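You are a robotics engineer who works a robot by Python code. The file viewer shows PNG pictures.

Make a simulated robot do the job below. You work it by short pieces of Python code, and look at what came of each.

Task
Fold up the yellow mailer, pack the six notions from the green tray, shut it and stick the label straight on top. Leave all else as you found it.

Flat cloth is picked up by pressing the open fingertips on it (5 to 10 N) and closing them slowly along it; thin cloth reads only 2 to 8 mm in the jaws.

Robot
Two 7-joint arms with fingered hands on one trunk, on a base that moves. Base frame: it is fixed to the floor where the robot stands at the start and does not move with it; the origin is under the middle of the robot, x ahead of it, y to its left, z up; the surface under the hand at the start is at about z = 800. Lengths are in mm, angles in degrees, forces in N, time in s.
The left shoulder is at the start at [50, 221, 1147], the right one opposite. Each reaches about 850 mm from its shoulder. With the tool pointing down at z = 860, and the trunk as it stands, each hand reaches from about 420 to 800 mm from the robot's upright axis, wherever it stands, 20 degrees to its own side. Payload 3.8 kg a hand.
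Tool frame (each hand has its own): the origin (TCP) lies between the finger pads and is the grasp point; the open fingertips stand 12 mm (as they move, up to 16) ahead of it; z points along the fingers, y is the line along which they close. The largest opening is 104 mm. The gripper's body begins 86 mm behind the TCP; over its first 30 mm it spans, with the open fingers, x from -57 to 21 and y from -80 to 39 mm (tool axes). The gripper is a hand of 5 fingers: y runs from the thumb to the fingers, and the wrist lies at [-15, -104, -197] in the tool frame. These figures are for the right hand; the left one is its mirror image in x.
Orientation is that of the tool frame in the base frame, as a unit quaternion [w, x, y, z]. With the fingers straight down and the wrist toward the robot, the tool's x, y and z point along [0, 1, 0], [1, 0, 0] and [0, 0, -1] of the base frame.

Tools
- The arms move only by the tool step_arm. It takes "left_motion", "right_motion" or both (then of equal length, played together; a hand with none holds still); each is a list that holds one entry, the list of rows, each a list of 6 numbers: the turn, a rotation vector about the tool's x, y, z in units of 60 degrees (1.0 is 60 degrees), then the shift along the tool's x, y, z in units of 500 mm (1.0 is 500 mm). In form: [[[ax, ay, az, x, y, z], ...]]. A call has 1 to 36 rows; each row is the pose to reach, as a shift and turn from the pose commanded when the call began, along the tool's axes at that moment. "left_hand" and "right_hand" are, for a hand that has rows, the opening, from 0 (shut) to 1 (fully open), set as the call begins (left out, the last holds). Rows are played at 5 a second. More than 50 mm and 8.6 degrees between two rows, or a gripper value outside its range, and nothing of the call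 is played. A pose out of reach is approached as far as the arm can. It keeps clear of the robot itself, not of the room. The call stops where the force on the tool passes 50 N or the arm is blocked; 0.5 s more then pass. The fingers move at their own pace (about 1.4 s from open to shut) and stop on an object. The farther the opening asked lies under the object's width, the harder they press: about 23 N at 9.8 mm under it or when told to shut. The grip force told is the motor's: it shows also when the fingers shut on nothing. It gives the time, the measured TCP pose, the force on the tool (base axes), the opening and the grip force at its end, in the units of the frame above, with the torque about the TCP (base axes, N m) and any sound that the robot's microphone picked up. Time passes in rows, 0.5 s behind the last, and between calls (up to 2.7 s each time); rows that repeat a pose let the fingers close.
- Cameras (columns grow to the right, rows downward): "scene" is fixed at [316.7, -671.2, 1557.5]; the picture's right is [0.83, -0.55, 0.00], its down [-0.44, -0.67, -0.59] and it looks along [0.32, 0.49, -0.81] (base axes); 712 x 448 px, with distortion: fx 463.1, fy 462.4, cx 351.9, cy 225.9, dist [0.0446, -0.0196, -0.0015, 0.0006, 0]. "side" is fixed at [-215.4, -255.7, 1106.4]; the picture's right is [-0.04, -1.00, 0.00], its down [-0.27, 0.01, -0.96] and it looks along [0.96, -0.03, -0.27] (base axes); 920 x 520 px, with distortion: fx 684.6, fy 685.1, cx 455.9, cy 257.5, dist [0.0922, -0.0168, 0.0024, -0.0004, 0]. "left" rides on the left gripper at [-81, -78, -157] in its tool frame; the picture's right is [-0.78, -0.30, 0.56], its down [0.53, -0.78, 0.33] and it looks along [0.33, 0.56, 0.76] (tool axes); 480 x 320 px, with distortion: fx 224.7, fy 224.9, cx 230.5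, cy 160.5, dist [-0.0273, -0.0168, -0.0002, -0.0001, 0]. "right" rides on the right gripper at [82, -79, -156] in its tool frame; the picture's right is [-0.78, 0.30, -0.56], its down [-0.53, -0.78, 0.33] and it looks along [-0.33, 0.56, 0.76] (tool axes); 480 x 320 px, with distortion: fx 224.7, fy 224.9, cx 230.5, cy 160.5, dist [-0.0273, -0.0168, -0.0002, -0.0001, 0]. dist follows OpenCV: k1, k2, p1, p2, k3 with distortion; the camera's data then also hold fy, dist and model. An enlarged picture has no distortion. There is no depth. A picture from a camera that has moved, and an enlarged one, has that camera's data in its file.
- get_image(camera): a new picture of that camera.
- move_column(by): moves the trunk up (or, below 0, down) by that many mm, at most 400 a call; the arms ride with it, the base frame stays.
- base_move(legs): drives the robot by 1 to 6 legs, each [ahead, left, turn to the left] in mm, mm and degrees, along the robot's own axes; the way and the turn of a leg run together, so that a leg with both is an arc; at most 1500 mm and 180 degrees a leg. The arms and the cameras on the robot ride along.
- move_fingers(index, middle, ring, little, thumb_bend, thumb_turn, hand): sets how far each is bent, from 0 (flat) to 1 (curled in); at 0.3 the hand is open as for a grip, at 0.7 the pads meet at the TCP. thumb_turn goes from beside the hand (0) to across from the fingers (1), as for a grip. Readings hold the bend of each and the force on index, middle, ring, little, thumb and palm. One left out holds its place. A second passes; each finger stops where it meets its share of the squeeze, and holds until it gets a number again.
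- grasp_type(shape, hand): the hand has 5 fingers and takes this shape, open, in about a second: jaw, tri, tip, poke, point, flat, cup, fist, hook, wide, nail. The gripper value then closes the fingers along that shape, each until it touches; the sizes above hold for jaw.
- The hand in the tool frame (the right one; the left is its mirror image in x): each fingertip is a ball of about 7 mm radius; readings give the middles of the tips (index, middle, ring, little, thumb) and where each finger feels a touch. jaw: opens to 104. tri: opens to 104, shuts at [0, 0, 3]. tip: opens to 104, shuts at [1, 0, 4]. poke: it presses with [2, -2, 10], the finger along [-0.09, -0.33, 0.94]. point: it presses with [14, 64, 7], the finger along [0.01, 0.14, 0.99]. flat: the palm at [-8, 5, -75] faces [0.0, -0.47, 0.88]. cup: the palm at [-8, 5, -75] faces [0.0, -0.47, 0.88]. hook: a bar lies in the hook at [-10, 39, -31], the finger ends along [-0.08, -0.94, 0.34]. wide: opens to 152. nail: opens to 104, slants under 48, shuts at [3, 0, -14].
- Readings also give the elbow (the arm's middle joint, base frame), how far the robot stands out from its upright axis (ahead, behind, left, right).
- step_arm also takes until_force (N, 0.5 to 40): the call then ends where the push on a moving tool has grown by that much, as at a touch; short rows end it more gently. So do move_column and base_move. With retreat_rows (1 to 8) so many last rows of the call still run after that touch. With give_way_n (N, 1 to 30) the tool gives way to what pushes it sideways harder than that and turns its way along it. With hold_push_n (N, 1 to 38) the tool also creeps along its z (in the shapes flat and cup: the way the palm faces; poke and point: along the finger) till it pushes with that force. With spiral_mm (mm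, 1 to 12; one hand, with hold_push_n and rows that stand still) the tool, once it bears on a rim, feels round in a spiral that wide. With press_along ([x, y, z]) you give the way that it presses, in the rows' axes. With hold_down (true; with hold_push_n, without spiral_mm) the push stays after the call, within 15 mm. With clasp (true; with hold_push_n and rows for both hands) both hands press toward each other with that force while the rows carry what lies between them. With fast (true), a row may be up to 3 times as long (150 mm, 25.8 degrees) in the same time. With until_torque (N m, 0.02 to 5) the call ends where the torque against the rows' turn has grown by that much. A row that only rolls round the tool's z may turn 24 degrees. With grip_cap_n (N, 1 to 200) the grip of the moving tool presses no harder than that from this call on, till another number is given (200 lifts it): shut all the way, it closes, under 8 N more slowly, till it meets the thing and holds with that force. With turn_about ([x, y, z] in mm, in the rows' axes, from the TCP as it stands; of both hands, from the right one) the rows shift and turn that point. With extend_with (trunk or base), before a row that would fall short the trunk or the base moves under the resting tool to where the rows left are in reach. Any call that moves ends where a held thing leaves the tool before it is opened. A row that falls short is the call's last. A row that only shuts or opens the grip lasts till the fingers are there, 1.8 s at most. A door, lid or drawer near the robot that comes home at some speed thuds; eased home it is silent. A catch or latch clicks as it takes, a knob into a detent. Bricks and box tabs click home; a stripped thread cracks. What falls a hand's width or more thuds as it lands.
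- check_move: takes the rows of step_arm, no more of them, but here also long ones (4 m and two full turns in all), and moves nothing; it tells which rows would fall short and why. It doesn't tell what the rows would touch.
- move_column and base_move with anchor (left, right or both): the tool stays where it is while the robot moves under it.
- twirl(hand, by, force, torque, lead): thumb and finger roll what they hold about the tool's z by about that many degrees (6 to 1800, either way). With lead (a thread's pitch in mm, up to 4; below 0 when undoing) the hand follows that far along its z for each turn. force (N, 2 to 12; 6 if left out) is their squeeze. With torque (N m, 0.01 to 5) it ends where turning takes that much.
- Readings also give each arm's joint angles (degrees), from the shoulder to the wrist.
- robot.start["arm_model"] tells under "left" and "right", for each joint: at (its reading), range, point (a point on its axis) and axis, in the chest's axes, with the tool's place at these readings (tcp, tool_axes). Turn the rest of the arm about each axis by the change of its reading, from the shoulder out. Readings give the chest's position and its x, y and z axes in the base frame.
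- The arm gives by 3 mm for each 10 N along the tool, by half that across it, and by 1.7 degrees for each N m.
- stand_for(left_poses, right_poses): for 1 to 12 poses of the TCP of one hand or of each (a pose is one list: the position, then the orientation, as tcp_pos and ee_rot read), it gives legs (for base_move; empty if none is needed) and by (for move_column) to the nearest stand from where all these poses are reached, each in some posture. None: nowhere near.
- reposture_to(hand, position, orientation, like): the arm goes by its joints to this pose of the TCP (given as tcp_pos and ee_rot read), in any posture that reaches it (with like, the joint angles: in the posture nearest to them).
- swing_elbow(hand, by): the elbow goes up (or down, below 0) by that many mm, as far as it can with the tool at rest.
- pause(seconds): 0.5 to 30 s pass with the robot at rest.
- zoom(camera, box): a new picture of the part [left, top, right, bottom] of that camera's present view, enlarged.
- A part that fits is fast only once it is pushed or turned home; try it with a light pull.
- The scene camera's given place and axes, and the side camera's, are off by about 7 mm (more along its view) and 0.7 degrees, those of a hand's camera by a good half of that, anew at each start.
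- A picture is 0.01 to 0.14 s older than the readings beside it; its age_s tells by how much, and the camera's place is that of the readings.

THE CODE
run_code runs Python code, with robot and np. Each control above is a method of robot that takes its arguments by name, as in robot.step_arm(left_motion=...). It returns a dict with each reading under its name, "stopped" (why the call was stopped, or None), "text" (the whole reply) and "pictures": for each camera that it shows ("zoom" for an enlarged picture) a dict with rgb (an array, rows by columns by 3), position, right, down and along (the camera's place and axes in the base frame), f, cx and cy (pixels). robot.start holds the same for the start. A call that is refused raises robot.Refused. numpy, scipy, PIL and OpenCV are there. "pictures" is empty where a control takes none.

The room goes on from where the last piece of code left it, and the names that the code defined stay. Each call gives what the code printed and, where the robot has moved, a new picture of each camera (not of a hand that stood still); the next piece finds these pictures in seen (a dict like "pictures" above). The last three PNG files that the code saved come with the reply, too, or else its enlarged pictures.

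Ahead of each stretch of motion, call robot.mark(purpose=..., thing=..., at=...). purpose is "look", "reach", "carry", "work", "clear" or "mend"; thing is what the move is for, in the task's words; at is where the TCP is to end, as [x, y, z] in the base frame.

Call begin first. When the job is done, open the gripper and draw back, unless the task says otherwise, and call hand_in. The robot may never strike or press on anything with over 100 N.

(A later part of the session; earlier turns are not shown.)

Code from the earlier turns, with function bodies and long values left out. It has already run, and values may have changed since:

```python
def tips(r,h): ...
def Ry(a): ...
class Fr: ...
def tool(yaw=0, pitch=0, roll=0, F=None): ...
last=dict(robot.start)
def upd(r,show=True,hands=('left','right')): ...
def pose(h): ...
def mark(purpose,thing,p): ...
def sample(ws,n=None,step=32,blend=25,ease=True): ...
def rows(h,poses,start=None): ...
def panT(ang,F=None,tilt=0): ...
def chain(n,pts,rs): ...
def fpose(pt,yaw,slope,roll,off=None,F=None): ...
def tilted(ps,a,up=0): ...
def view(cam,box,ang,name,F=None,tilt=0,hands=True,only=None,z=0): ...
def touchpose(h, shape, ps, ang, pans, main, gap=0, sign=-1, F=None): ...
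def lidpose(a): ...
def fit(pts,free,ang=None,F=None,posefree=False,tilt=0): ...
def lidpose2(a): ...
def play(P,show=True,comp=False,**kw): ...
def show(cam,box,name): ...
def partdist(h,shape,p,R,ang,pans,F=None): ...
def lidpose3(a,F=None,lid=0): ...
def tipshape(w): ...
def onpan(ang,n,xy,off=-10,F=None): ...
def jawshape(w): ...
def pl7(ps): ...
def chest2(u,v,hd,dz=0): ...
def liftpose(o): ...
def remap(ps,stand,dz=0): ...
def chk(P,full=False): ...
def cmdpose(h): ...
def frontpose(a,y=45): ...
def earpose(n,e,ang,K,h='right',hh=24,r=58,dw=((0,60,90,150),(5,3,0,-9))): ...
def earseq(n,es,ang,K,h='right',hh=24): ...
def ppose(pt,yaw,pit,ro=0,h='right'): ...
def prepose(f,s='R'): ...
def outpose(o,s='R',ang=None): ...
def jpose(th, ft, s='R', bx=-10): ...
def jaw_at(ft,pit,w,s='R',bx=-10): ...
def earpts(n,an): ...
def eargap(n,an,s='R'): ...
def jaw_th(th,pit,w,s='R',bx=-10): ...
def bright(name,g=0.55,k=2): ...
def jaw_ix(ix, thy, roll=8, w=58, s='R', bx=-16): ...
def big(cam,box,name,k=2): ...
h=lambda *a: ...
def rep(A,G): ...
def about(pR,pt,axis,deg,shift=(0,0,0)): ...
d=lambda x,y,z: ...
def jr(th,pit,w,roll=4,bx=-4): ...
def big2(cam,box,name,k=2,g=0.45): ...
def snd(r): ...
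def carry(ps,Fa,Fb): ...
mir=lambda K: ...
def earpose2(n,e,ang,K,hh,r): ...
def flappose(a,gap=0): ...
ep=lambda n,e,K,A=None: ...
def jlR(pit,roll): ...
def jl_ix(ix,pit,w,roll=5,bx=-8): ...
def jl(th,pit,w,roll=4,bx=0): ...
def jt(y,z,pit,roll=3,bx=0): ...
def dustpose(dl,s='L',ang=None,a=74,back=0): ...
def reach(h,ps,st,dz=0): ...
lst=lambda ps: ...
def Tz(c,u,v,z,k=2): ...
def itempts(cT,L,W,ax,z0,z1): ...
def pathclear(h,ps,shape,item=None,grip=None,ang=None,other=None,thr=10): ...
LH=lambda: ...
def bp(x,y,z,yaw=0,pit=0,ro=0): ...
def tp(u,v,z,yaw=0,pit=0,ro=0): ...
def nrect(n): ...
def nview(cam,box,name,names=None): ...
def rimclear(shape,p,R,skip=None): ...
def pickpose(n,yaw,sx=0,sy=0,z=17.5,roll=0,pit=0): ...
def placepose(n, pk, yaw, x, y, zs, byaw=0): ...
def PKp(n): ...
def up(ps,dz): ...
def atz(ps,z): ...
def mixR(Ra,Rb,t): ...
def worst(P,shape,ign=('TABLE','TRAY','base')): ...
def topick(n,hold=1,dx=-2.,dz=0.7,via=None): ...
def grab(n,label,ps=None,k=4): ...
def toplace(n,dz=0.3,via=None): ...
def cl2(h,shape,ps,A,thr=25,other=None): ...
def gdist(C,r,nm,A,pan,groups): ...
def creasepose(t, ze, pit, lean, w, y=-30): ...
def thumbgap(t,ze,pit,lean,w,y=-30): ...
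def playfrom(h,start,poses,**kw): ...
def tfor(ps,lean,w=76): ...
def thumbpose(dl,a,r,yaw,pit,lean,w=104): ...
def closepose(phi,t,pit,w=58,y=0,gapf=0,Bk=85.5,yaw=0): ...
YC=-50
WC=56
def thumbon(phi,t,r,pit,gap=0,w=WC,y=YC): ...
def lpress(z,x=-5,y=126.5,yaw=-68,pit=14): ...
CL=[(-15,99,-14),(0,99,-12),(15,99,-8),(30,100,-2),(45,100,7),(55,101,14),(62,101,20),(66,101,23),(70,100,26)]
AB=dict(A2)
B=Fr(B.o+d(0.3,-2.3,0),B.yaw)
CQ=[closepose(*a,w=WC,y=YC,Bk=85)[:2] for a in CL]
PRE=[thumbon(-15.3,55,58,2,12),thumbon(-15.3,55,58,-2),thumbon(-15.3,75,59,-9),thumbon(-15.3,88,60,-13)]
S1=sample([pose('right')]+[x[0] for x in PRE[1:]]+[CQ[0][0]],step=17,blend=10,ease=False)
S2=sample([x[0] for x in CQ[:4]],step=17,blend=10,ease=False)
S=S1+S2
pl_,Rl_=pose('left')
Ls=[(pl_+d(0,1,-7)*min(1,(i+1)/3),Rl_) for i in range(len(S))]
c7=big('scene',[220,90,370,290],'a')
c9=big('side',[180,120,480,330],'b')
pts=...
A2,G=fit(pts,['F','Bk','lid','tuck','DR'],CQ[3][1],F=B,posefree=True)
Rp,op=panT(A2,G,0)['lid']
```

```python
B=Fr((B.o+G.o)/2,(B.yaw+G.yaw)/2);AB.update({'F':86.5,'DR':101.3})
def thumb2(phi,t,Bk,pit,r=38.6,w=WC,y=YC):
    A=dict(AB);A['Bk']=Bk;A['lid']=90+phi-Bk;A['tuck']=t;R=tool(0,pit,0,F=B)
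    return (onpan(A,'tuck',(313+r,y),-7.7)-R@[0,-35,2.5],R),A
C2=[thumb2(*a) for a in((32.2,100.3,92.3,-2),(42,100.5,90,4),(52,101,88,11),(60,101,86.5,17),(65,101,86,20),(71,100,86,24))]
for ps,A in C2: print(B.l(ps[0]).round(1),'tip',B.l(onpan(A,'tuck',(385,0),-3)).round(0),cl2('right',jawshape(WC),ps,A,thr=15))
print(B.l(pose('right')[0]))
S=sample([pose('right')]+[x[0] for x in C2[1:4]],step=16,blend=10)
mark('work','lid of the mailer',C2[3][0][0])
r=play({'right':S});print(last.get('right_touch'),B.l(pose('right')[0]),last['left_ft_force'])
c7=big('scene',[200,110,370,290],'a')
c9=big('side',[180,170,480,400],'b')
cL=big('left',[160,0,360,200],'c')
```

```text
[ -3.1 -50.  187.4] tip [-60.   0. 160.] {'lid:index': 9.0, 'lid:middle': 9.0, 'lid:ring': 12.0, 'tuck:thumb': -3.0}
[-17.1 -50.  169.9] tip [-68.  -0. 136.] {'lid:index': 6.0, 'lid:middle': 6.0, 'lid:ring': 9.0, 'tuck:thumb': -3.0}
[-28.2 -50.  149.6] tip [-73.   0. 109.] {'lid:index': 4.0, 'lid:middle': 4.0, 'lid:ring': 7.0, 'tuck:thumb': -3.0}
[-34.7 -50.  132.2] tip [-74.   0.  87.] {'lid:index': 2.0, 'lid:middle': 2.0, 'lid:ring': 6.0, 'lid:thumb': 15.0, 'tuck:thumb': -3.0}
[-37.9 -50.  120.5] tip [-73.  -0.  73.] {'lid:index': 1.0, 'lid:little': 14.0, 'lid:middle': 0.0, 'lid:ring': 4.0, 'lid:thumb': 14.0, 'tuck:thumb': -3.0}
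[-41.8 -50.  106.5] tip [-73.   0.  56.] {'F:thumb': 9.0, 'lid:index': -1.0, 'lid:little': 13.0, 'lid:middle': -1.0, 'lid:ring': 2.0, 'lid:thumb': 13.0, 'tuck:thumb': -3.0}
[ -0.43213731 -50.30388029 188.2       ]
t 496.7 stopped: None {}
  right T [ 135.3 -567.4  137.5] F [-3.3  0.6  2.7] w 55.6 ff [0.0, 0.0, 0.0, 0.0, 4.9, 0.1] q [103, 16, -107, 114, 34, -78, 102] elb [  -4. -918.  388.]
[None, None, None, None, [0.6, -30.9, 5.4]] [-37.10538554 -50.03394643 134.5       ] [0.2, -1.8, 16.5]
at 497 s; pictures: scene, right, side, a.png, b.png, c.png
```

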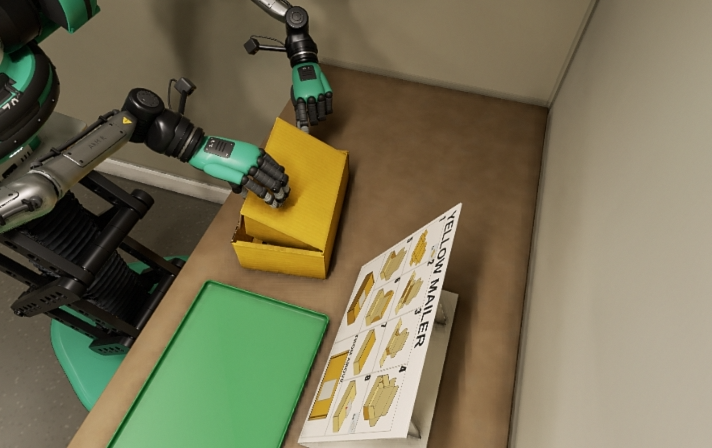

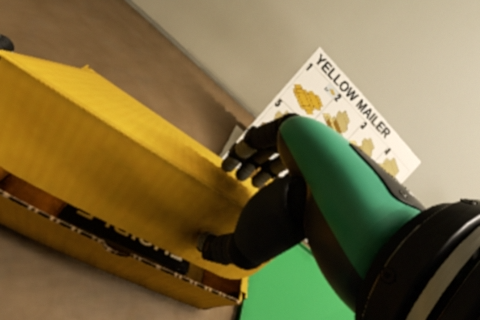

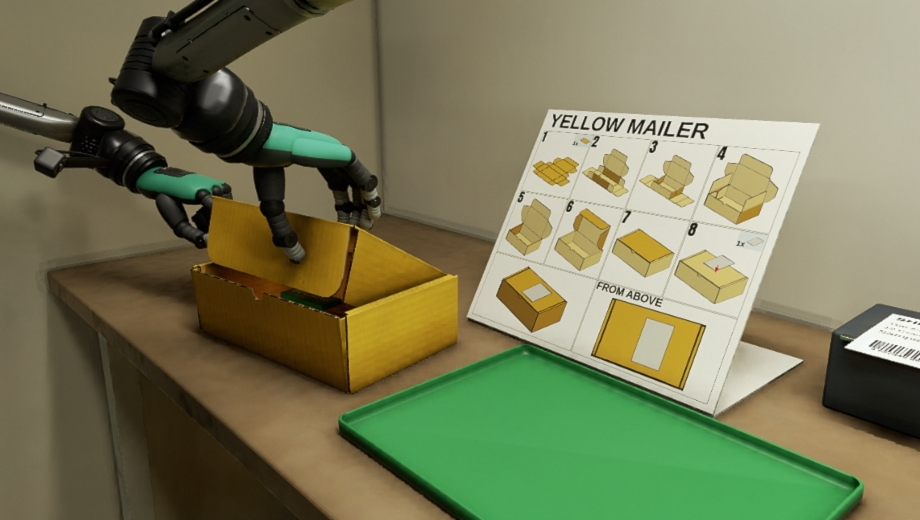

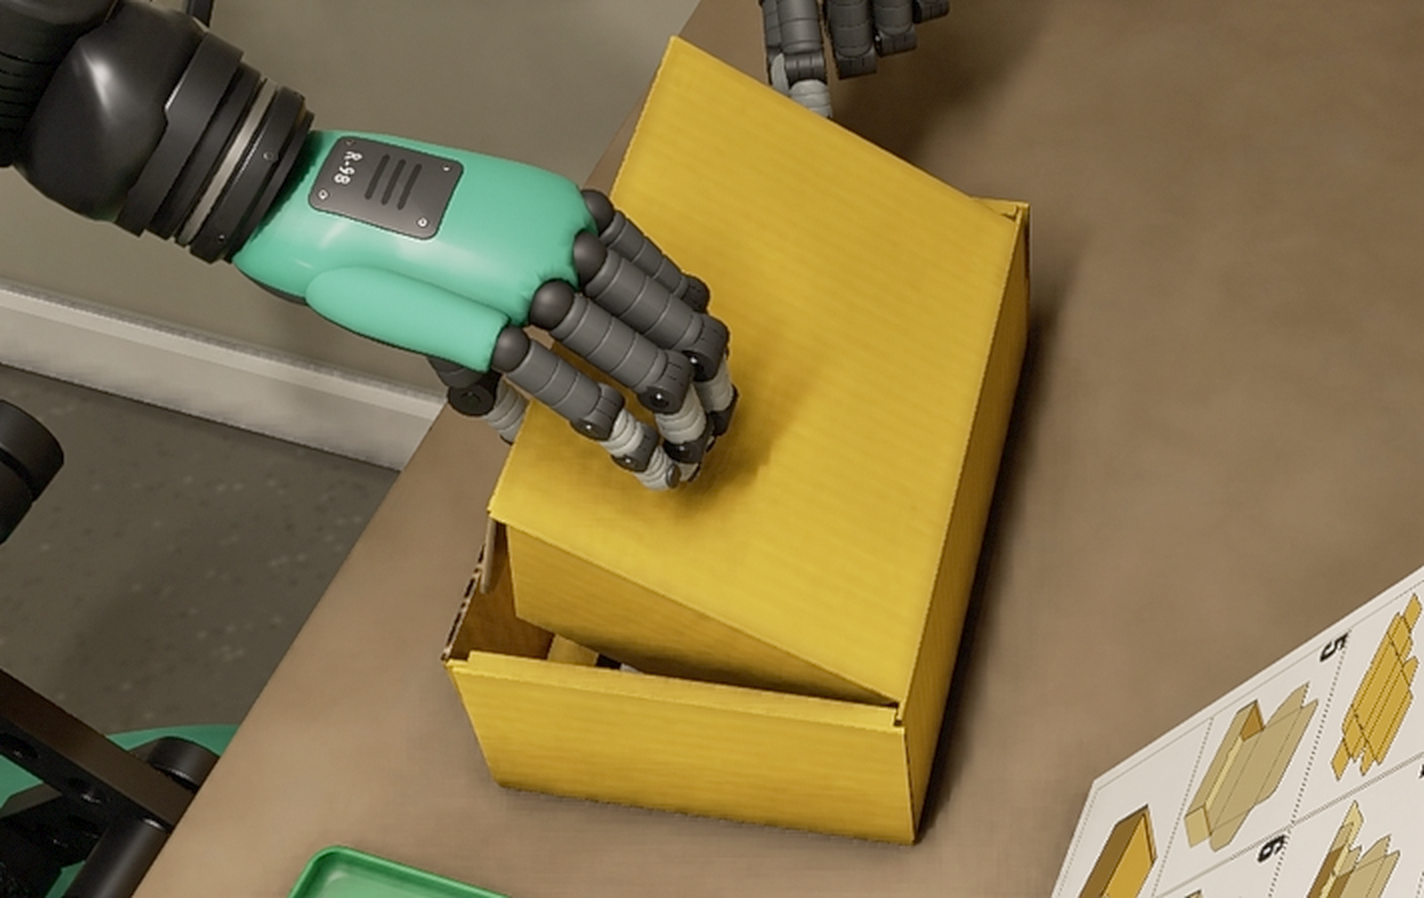

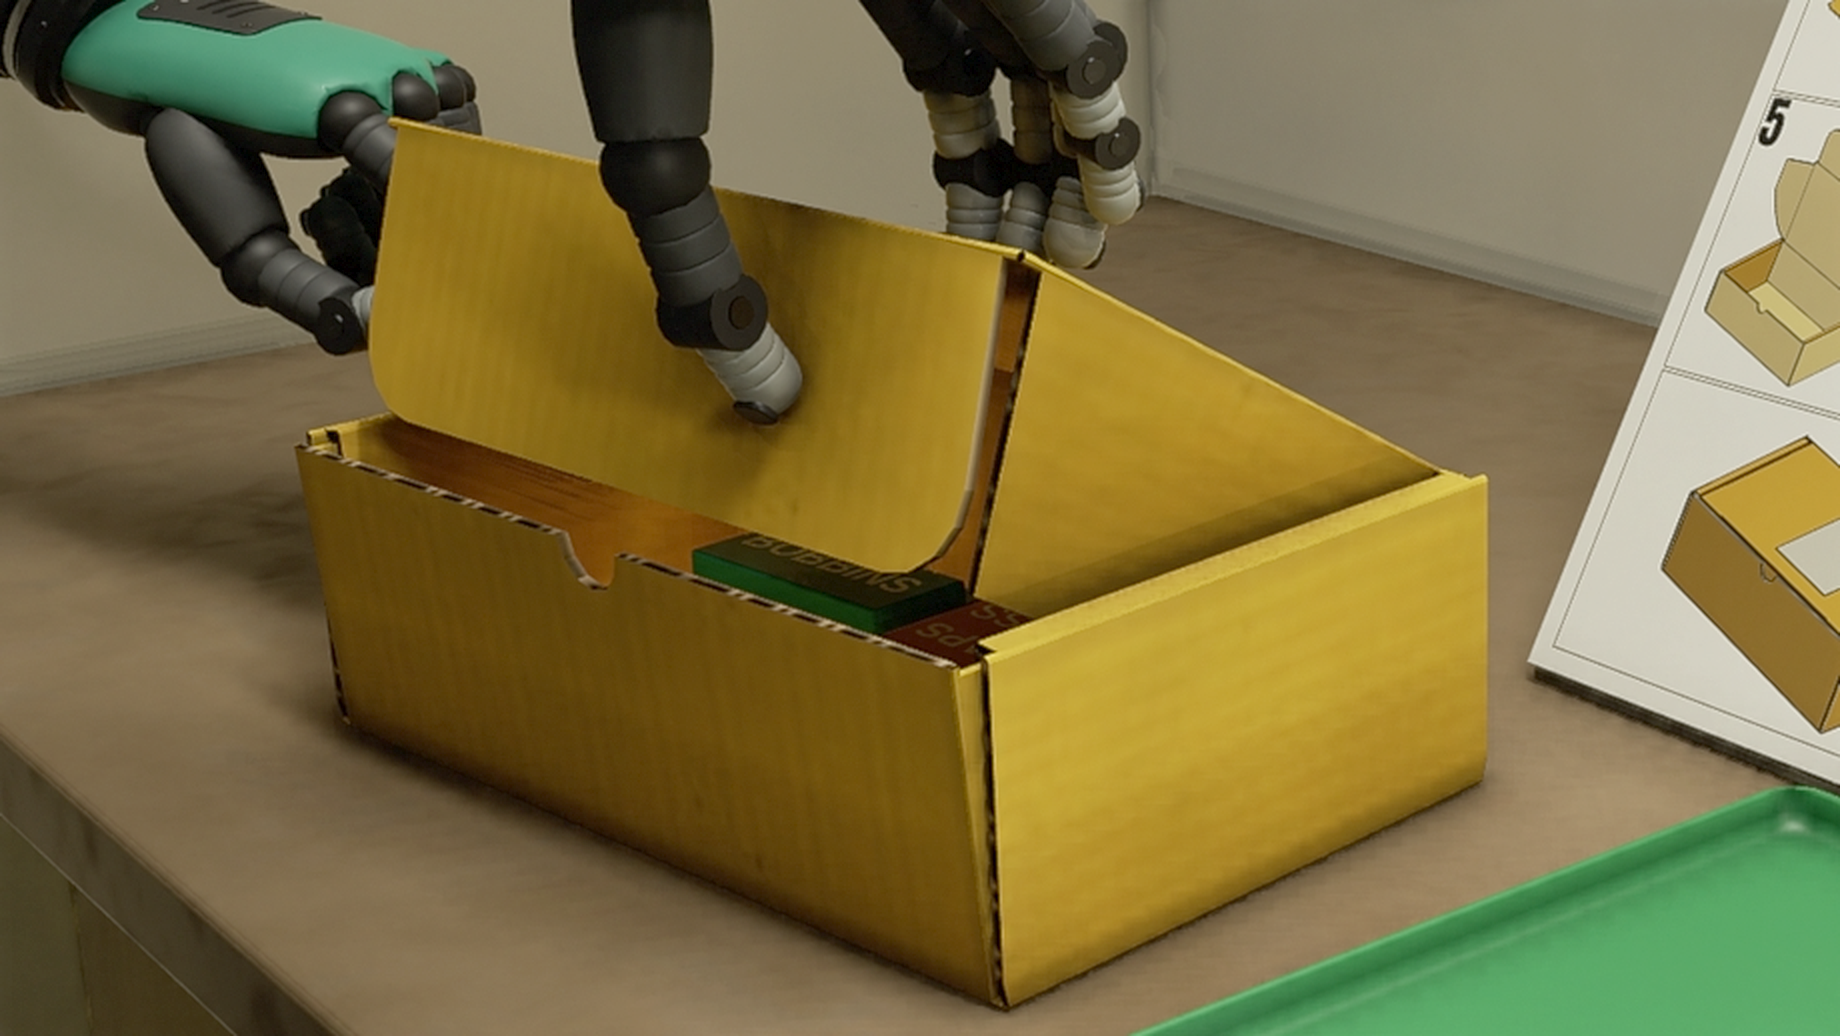

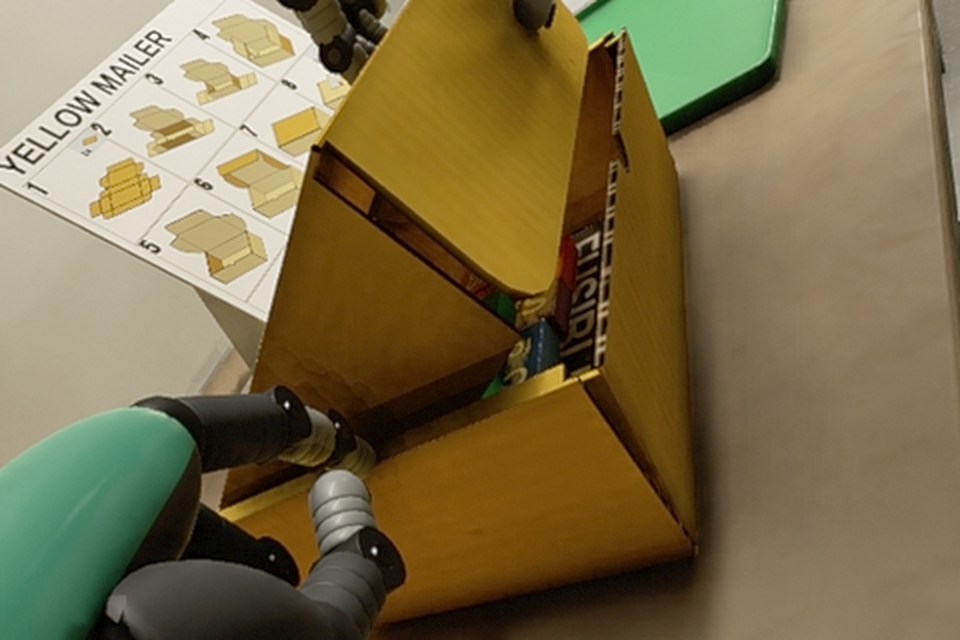

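```python
pts=[(c7,'OR',(-80,-129,-3),h(496,783)),(c7,'OR',(80,-129,-3),h(914,844)),(c7,'OR',(80,-208,-3),h(903,728)),(c7,'F',(-158,-125.5,-1.5),h(445,656)),
(c7,'lid',(313,118.5,-3),h(673,37)),(c7,'lid',(313,-118.5,-3),h(489,509)),(c7,'DR',(281.5,-187.5,-3),h(517,618)),(c7,'lid',(158.5,-118.5,-3),h(903,704)),
(c9,'lid',(313,118.5,-1.5),h(391,121)),(c9,'lid',(313,-118.5,-1.5),h(1021,256)),(c9,'tuck',(385,-92,-3),h(897,573)),(c9,'tuck',(385,92,-3),h(405,421)),(c9,'F',(-158,125.5,-3),h(296,448)),(c9,'F',(-158,-125.5,-3),h(954,671)),(c9,'OR',(80,-208,-3),h(1487,485)),
(cL,'lid',(313,118.5,-1.5),h(316,150)),(cL,'tuck',(385,92,-3),h(555,278)),(cL,'DL',(281.5,187.5,-3),h(520,335))]
A2,G=fit(pts,['F','Bk','lid','tuck'],C2[3][1],F=B,posefree=True)
print('phi',A2['Bk']+A2['lid']-90)
Rp,op=panT(A2,G,0)['tuck'];print((tips(last,'right')[4]-op)@Rp-[313,0,0])
Rp,op=panT(A2,G,0)['lid'];print((tips(last,'right')[:2]-op)@Rp-[313,0,0])
print('tip',G.l(onpan(A2,'tuck',(385,0),-3,F=G)),'wall',G.l(onpan(A2,'F',(-158,0),0,F=G)),G.l(tips(last,'right')[4]))
```

```text
{'F': 86.7, 'Bk': 91.9, 'lid': 57.4, 'DR': 101.3, 'FL': 90, 'FR': 90, 'BL': 90, 'BR': 90, 'OL': 90, 'OR': 90, 'SL': 75, 'SR': 75, 'IL': 105, 'IR': 105, 'DL': 102.6, 'tuck': 106.9} res [0.3, 2.0, -0.6, 1.0, -0.5, 1.5, 0.5, 1.4, 0.2, -1.7, 0.0, 1.6, 0.4, -0.9, 0.0, -0.9, -1.6, 0.3, 0.9, 0.7, -1.7, 0.3, -0.1, -0.1, -0.9, -0.7, 0.0, -0.2, -0.2, -1.3, -0.9, -0.4, -1.1, 0.8, 0.3, 0.7] [ 164.3 -512.     3. ] 9.0
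phi 59.30000000000001
[ 37.40725365 -50.44633256  -8.78302325]
[[-53.10616285 -44.37980692 -15.1591409 ]
 [-53.45279755 -61.47473292 -16.21429475]]
tip [-7.40809678e+01  9.73888956e-14  8.62718548e+01] wall [-8.29924814e+01 -3.46696660e-15  7.64570077e+01] [-71.44553255 -50.44633256 121.24550115]
at 497 s; pictures: none, as the robot has not moved
```

```python
C3=[thumb2(*a,r=37.4) for a in((59.3,106.9,92,17),(65,104,92,18),(71,100,92,19.5))]
dl_=pose('right')[0]-C3[0][0][0];print(B.R.T@dl_)
for ps,A in C3:
    Rp,op=panT(A,B,0)['lid']
    print(B.l(ps[0]).round(1),'tip',B.l(onpan(A,'tuck',(385,0),-3)).round(0),((ps[0]+dl_+ps[1]@[6,35,3.5]-op)@Rp-[313,0,0]).round(1),B.l(ps[0]+dl_+ps[1]@[0,-35,2.5]).round(0))
S=sample([pose('right')]+[(x[0][0]+dl_,x[0][1]) for x in C3[1:]],step=9,blend=5)
mark('work','tuck flap of the mailer',S[-1][0])
r=play({'right':S},until_force=8);print(last.get('right_touch'),B.l(pose('right')[0]),last['left_ft_force'])
c9=big('side',[180,170,480,400],'b')
cL=big('left',[160,0,360,200],'c')
```

```text
[ 0.68384757 -0.03394643  0.88668234]
[-37.8 -50.  133.6] tip [-74.   0.  86.] [-52.9 -44.  -16.1] [-70. -50. 122.]
[-43.5 -50.  119.9] tip [-78.  -0.  72.] [-55.2 -44.  -11.8] [-75. -50. 108.]
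[-48.6 -50.  105.3] tip [-82.   0.  56.] [-56.2 -44.   -7.4] [-80. -50.  92.]
t 498.5 stopped: None {}
  right T [ 125.  -567.2  108.7] F [-2.8 -0.1  3.3] w 57.3 ff [1.9, 3.5, 0.3, 0.1, 3.4, 0.0] q [100, 14, -112, 115, 26, -81, 108] elb [  -6. -916.  371.]
[[6.0, 30.4, 8.3], [-10.9, 35.6, 12.1], [-28.6, 28.0, 5.9], None, [0.3, -31.2, 6.0]] [-47.27238706 -48.24451077 105.7       ] [0.3, -0.4, 17.6]
at 498 s; pictures: scene, right, left, side, b.png, c.png
```

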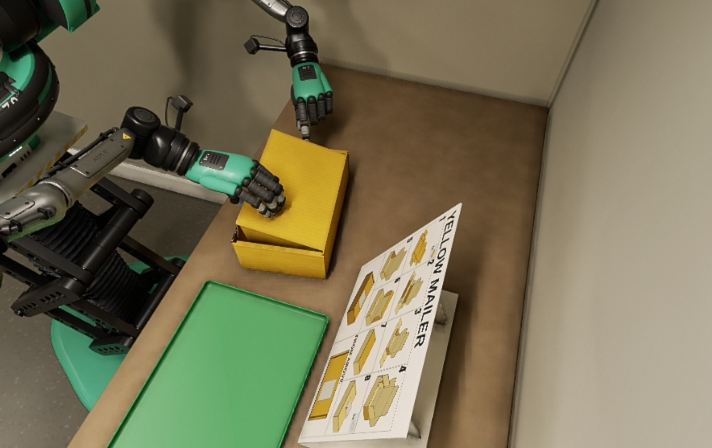

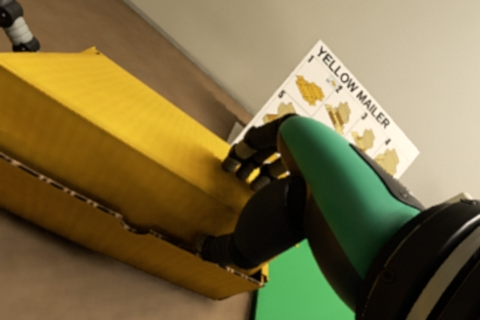

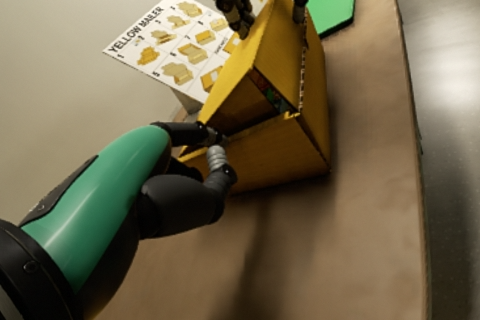

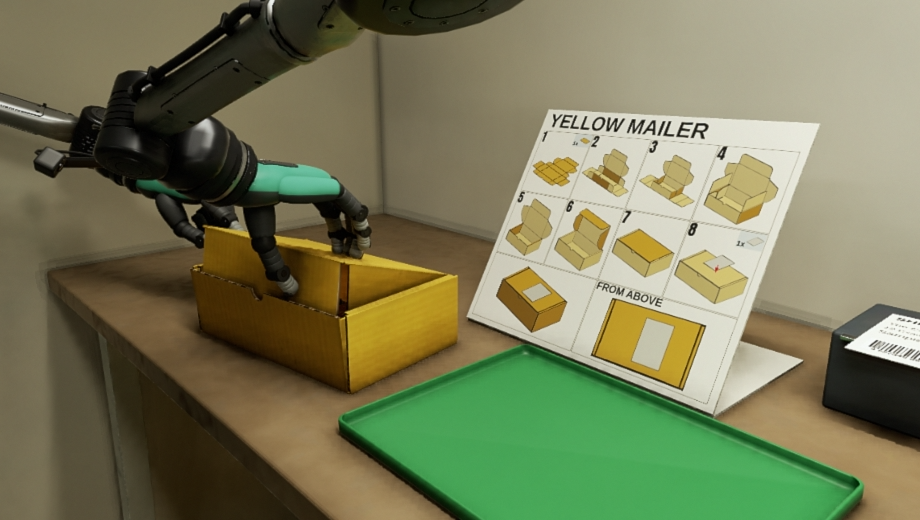

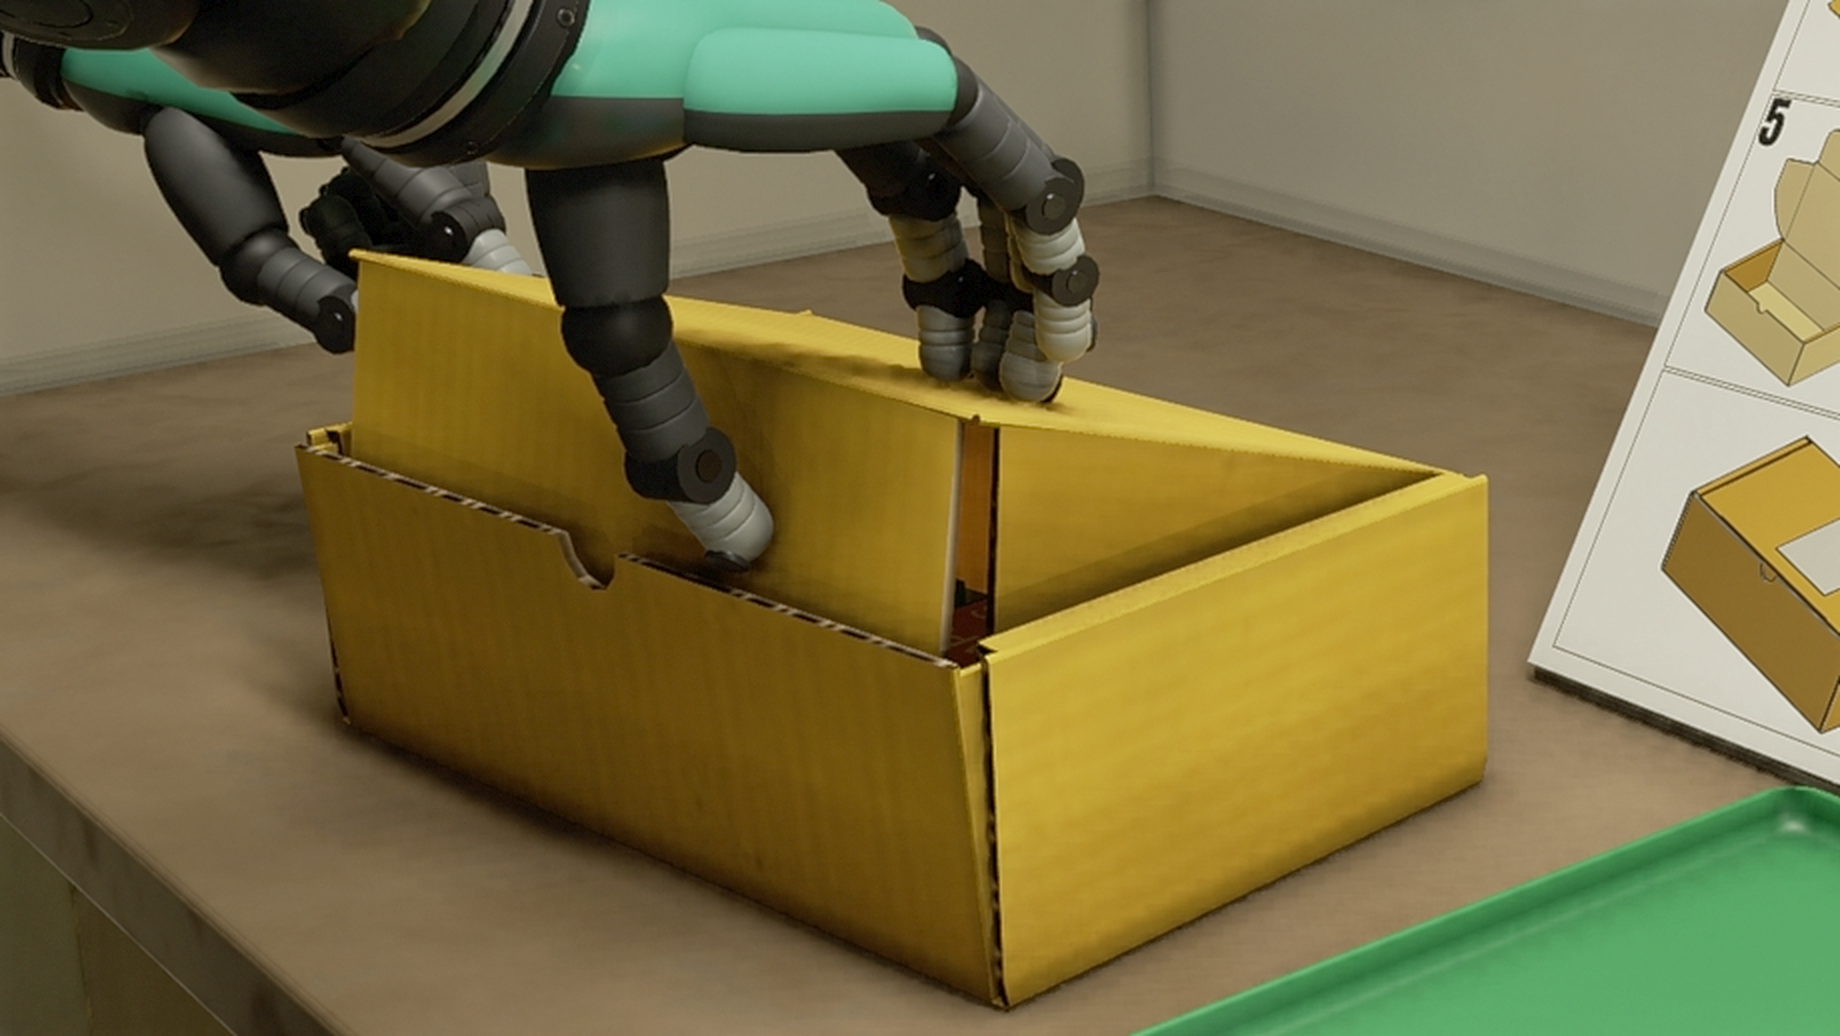

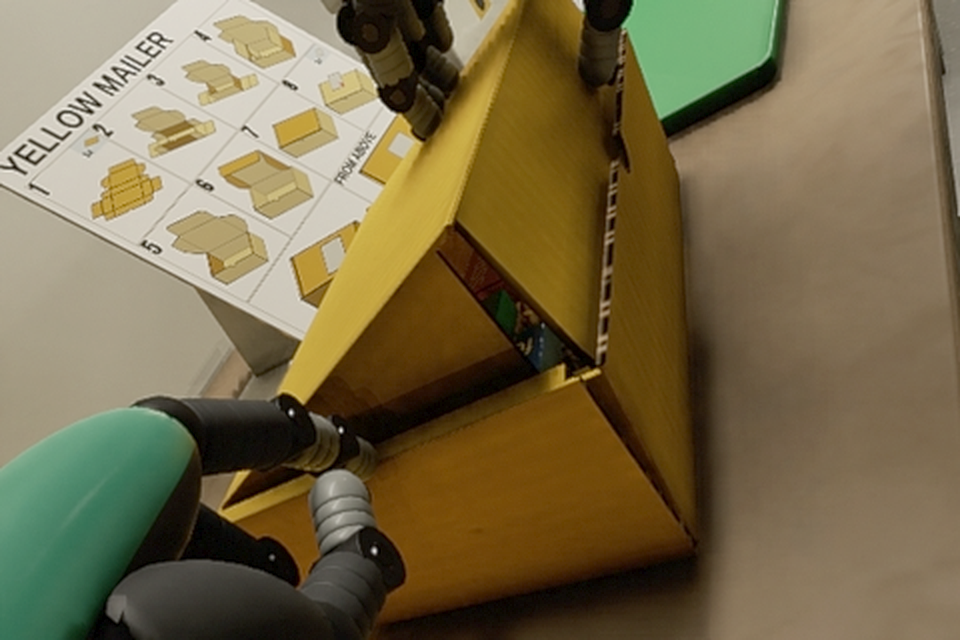

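```python
p,R=pose('right');ft=p+R@[-2,35,4];H=B.w([77,0,77]);rel=B.R.T@(ft-H);print(B.l(ft),np.degrees(np.arctan2(rel[2]-8,-rel[0])))
def lidpush(dphi,pit):
    f=H+B.R@(Ry(-dphi)@rel);Rn=tool(0,pit,0,F=B);return (f-Rn@[-2,35,4],Rn)
W=[lidpush(1.5,14),lidpush(6,7),lidpush(11,1),lidpush(15.5,-2)]
for ps in W: print(B.l(ps[0]+ps[1]@[-2,35,4]).round(0),B.l(ps[0]+ps[1]@[0,-35,2.5]).round(0))
SR_=sample([(p,R)]+W,n=8,blend=5)
pl_,Rl_=pose('left')
SL_=[cmdpose('left'),(pl_+d(0,0,-2),Rl_)]+sample([(pl_+d(0,0,-2),Rl_),(pl_+d(0,8,14),Rl_),(pl_+d(0,22,42),Rl_)],n=6,blend=10)
mark('work','lid of the mailer',W[-1][0])
r=upd(robot.step_arm(left_motion=[rows('left',SL_,cmdpose('left'))],right_motion=[rows('right',SR_)]))
print(last.get('right_touch'),[B.l(x).round(1) for x in tips(last,'right')])
c9=big('side',[180,170,480,400],'b')
```

```text
[-13.03004229 -50.30035133 113.96046876] 17.831716824037965
[-14. -50. 112.] [-82. -48.  96.]
[-16. -50. 104.] [-86. -48.  97.]
[-18. -50.  96.] [-88. -48.  96.]
[-20. -50.  89.] [-90. -48.  92.]
t 500.2 stopped: stopped in row 7 (right hand): the held thing left the tool; the commanded pose is now the measured one {}
  left T [ 116.5 -314.5   79.4] F [-0.5  0.2  0.2] w 96.3 ff [0.0, 0.0, 0.0, 0.0, 0.1, 0.0] q [31, 89, -45, 99, 147, -44, -84] elb [-260. -135.  348.]
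  right T [ 123.7 -569.3  104.1] F [-0.5  0.   0.2] w 55.7 ff [0.0, 0.0, 0.1, 0.0, 0.1, 0.0] q [100, 15, -106, 110, 43, -76, 97] elb [  -4. -921.  379.]
[[6.0, 30.4, 8.3], [-10.9, 35.6, 12.1], [-28.6, 28.0, 5.9], None, [0.3, -31.2, 6.0]] [array([-13.5, -43.5, 100.8]), array([-13.7, -60.5, 100.8]), array([-12.9, -77. , 104.9]), array([-12.2, -91.6, 117.5]), array([-84.6, -50.1,  93.8])]
at 500 s; pictures: scene, right, left, side, b.png
```

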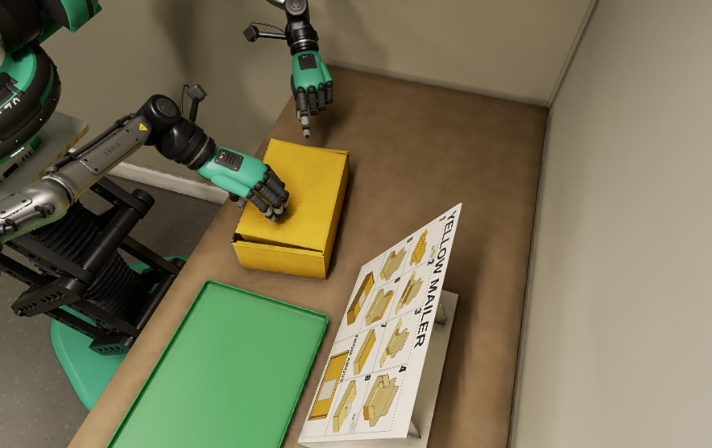

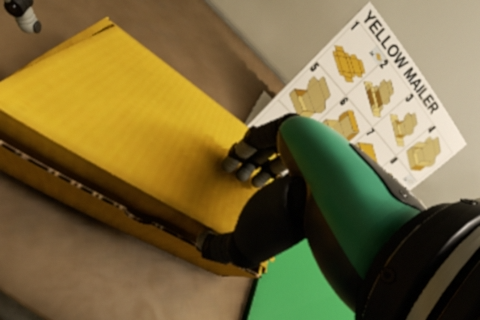

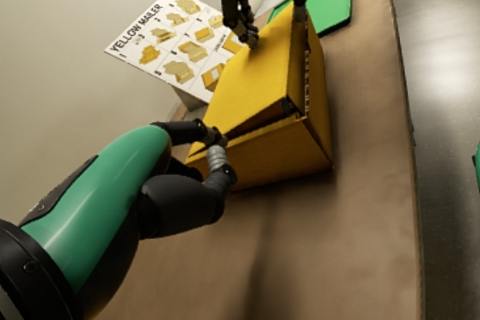

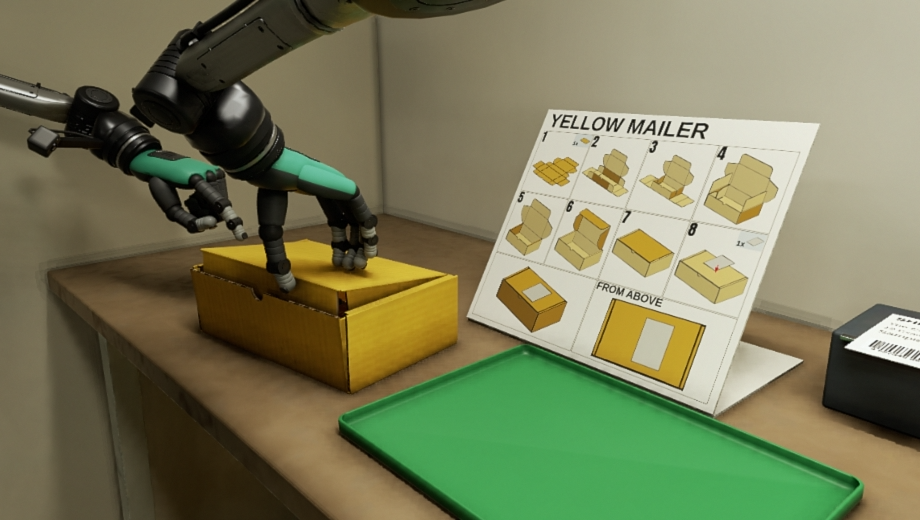

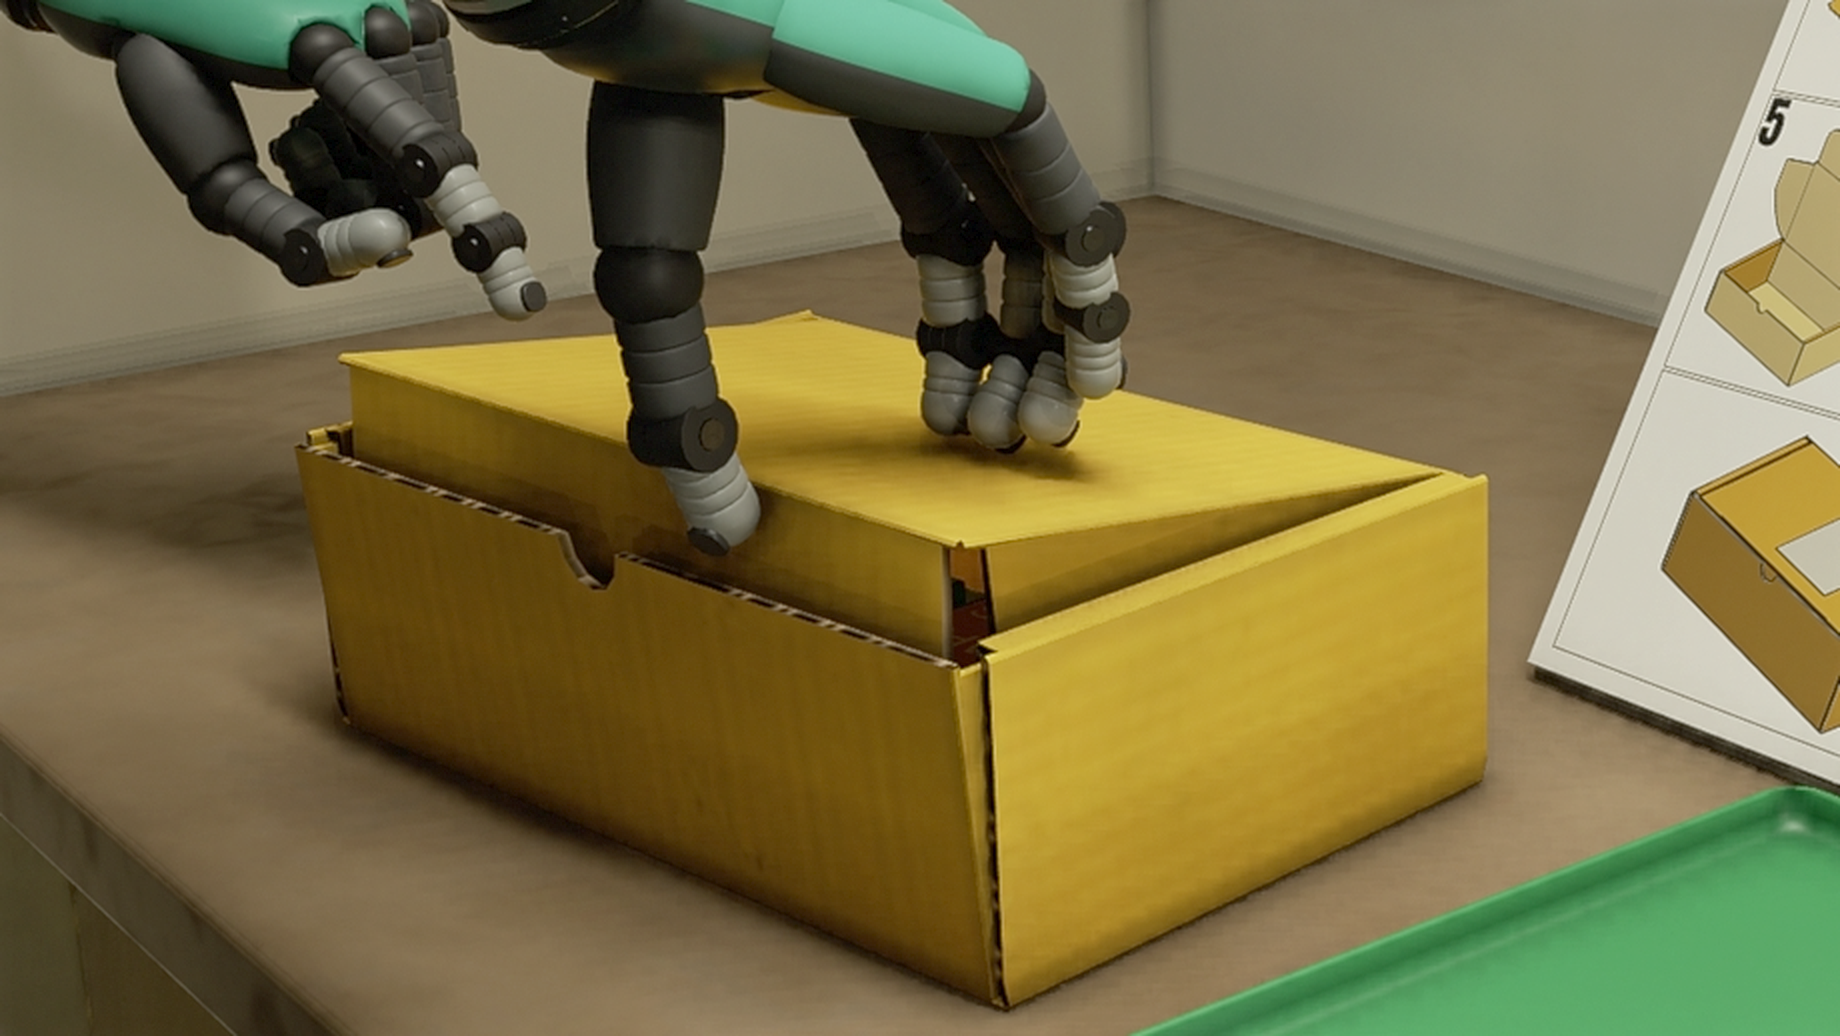

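```python
p,R=pose('right');ft=B.l(p+R@[-2,35,4])
def fp(x,z,pit):
    Rn=tool(0,pit,0,F=B);return (B.w([x,ft[1],z])-Rn@[-2,35,4],Rn)
S=[fp(-17,98,3),fp(-20,94,0),fp(-22,90,-2),fp(-23,86.5,-3),fp(-24,83.5,-4),fp(-24,81,-4),fp(-24,78.5,-4),fp(-24,76,-4)]
print([B.l(a[0]+a[1]@[0,-35,2.5]).round(0).tolist() for a in S])
mark('work','lid of the mailer',S[4][0])
r=play({'right':S},until_force=10)
print(last.get('right_touch'),[B.l(x).round(1) for x in tips(last,'right')],snd(r))
c9=big('side',[180,170,480,400],'b')
```

```text
[[-87.0, -50.0, 96.0], [-90.0, -50.0, 96.0], [-92.0, -50.0, 94.0], [-93.0, -50.0, 92.0], [-94.0, -50.0, 90.0], [-94.0, -50.0, 87.0], [-94.0, -50.0, 85.0], [-94.0, -50.0, 82.0]]
t 502.6 stopped: stopped in row 8 (right hand): the force on the tool changed by as much as was asked; the commanded pose now lies on the row's line, as far along as the tool got {}
  right T [ 115.2 -570.2   90.8] F [ 0.6 -1.8  1.8] w 56.1 ff [2.2, 0.0, 0.0, 0.0, 0.1, 0.0] q [98, 15, -104, 105, 54, -74, 90] elb [  -6. -920.  370.]
[[9.9, 36.1, 12.6], None, None, None, None] [array([-23.7, -43.2,  82. ]), array([-22.8, -60.2,  81.5]), array([-21.5, -76.7,  85.2]), array([-18.7, -91.5,  97.3]), array([-93.8, -49.5,  86.5])] []
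at 503 s; pictures: scene, right, side, b.png
```

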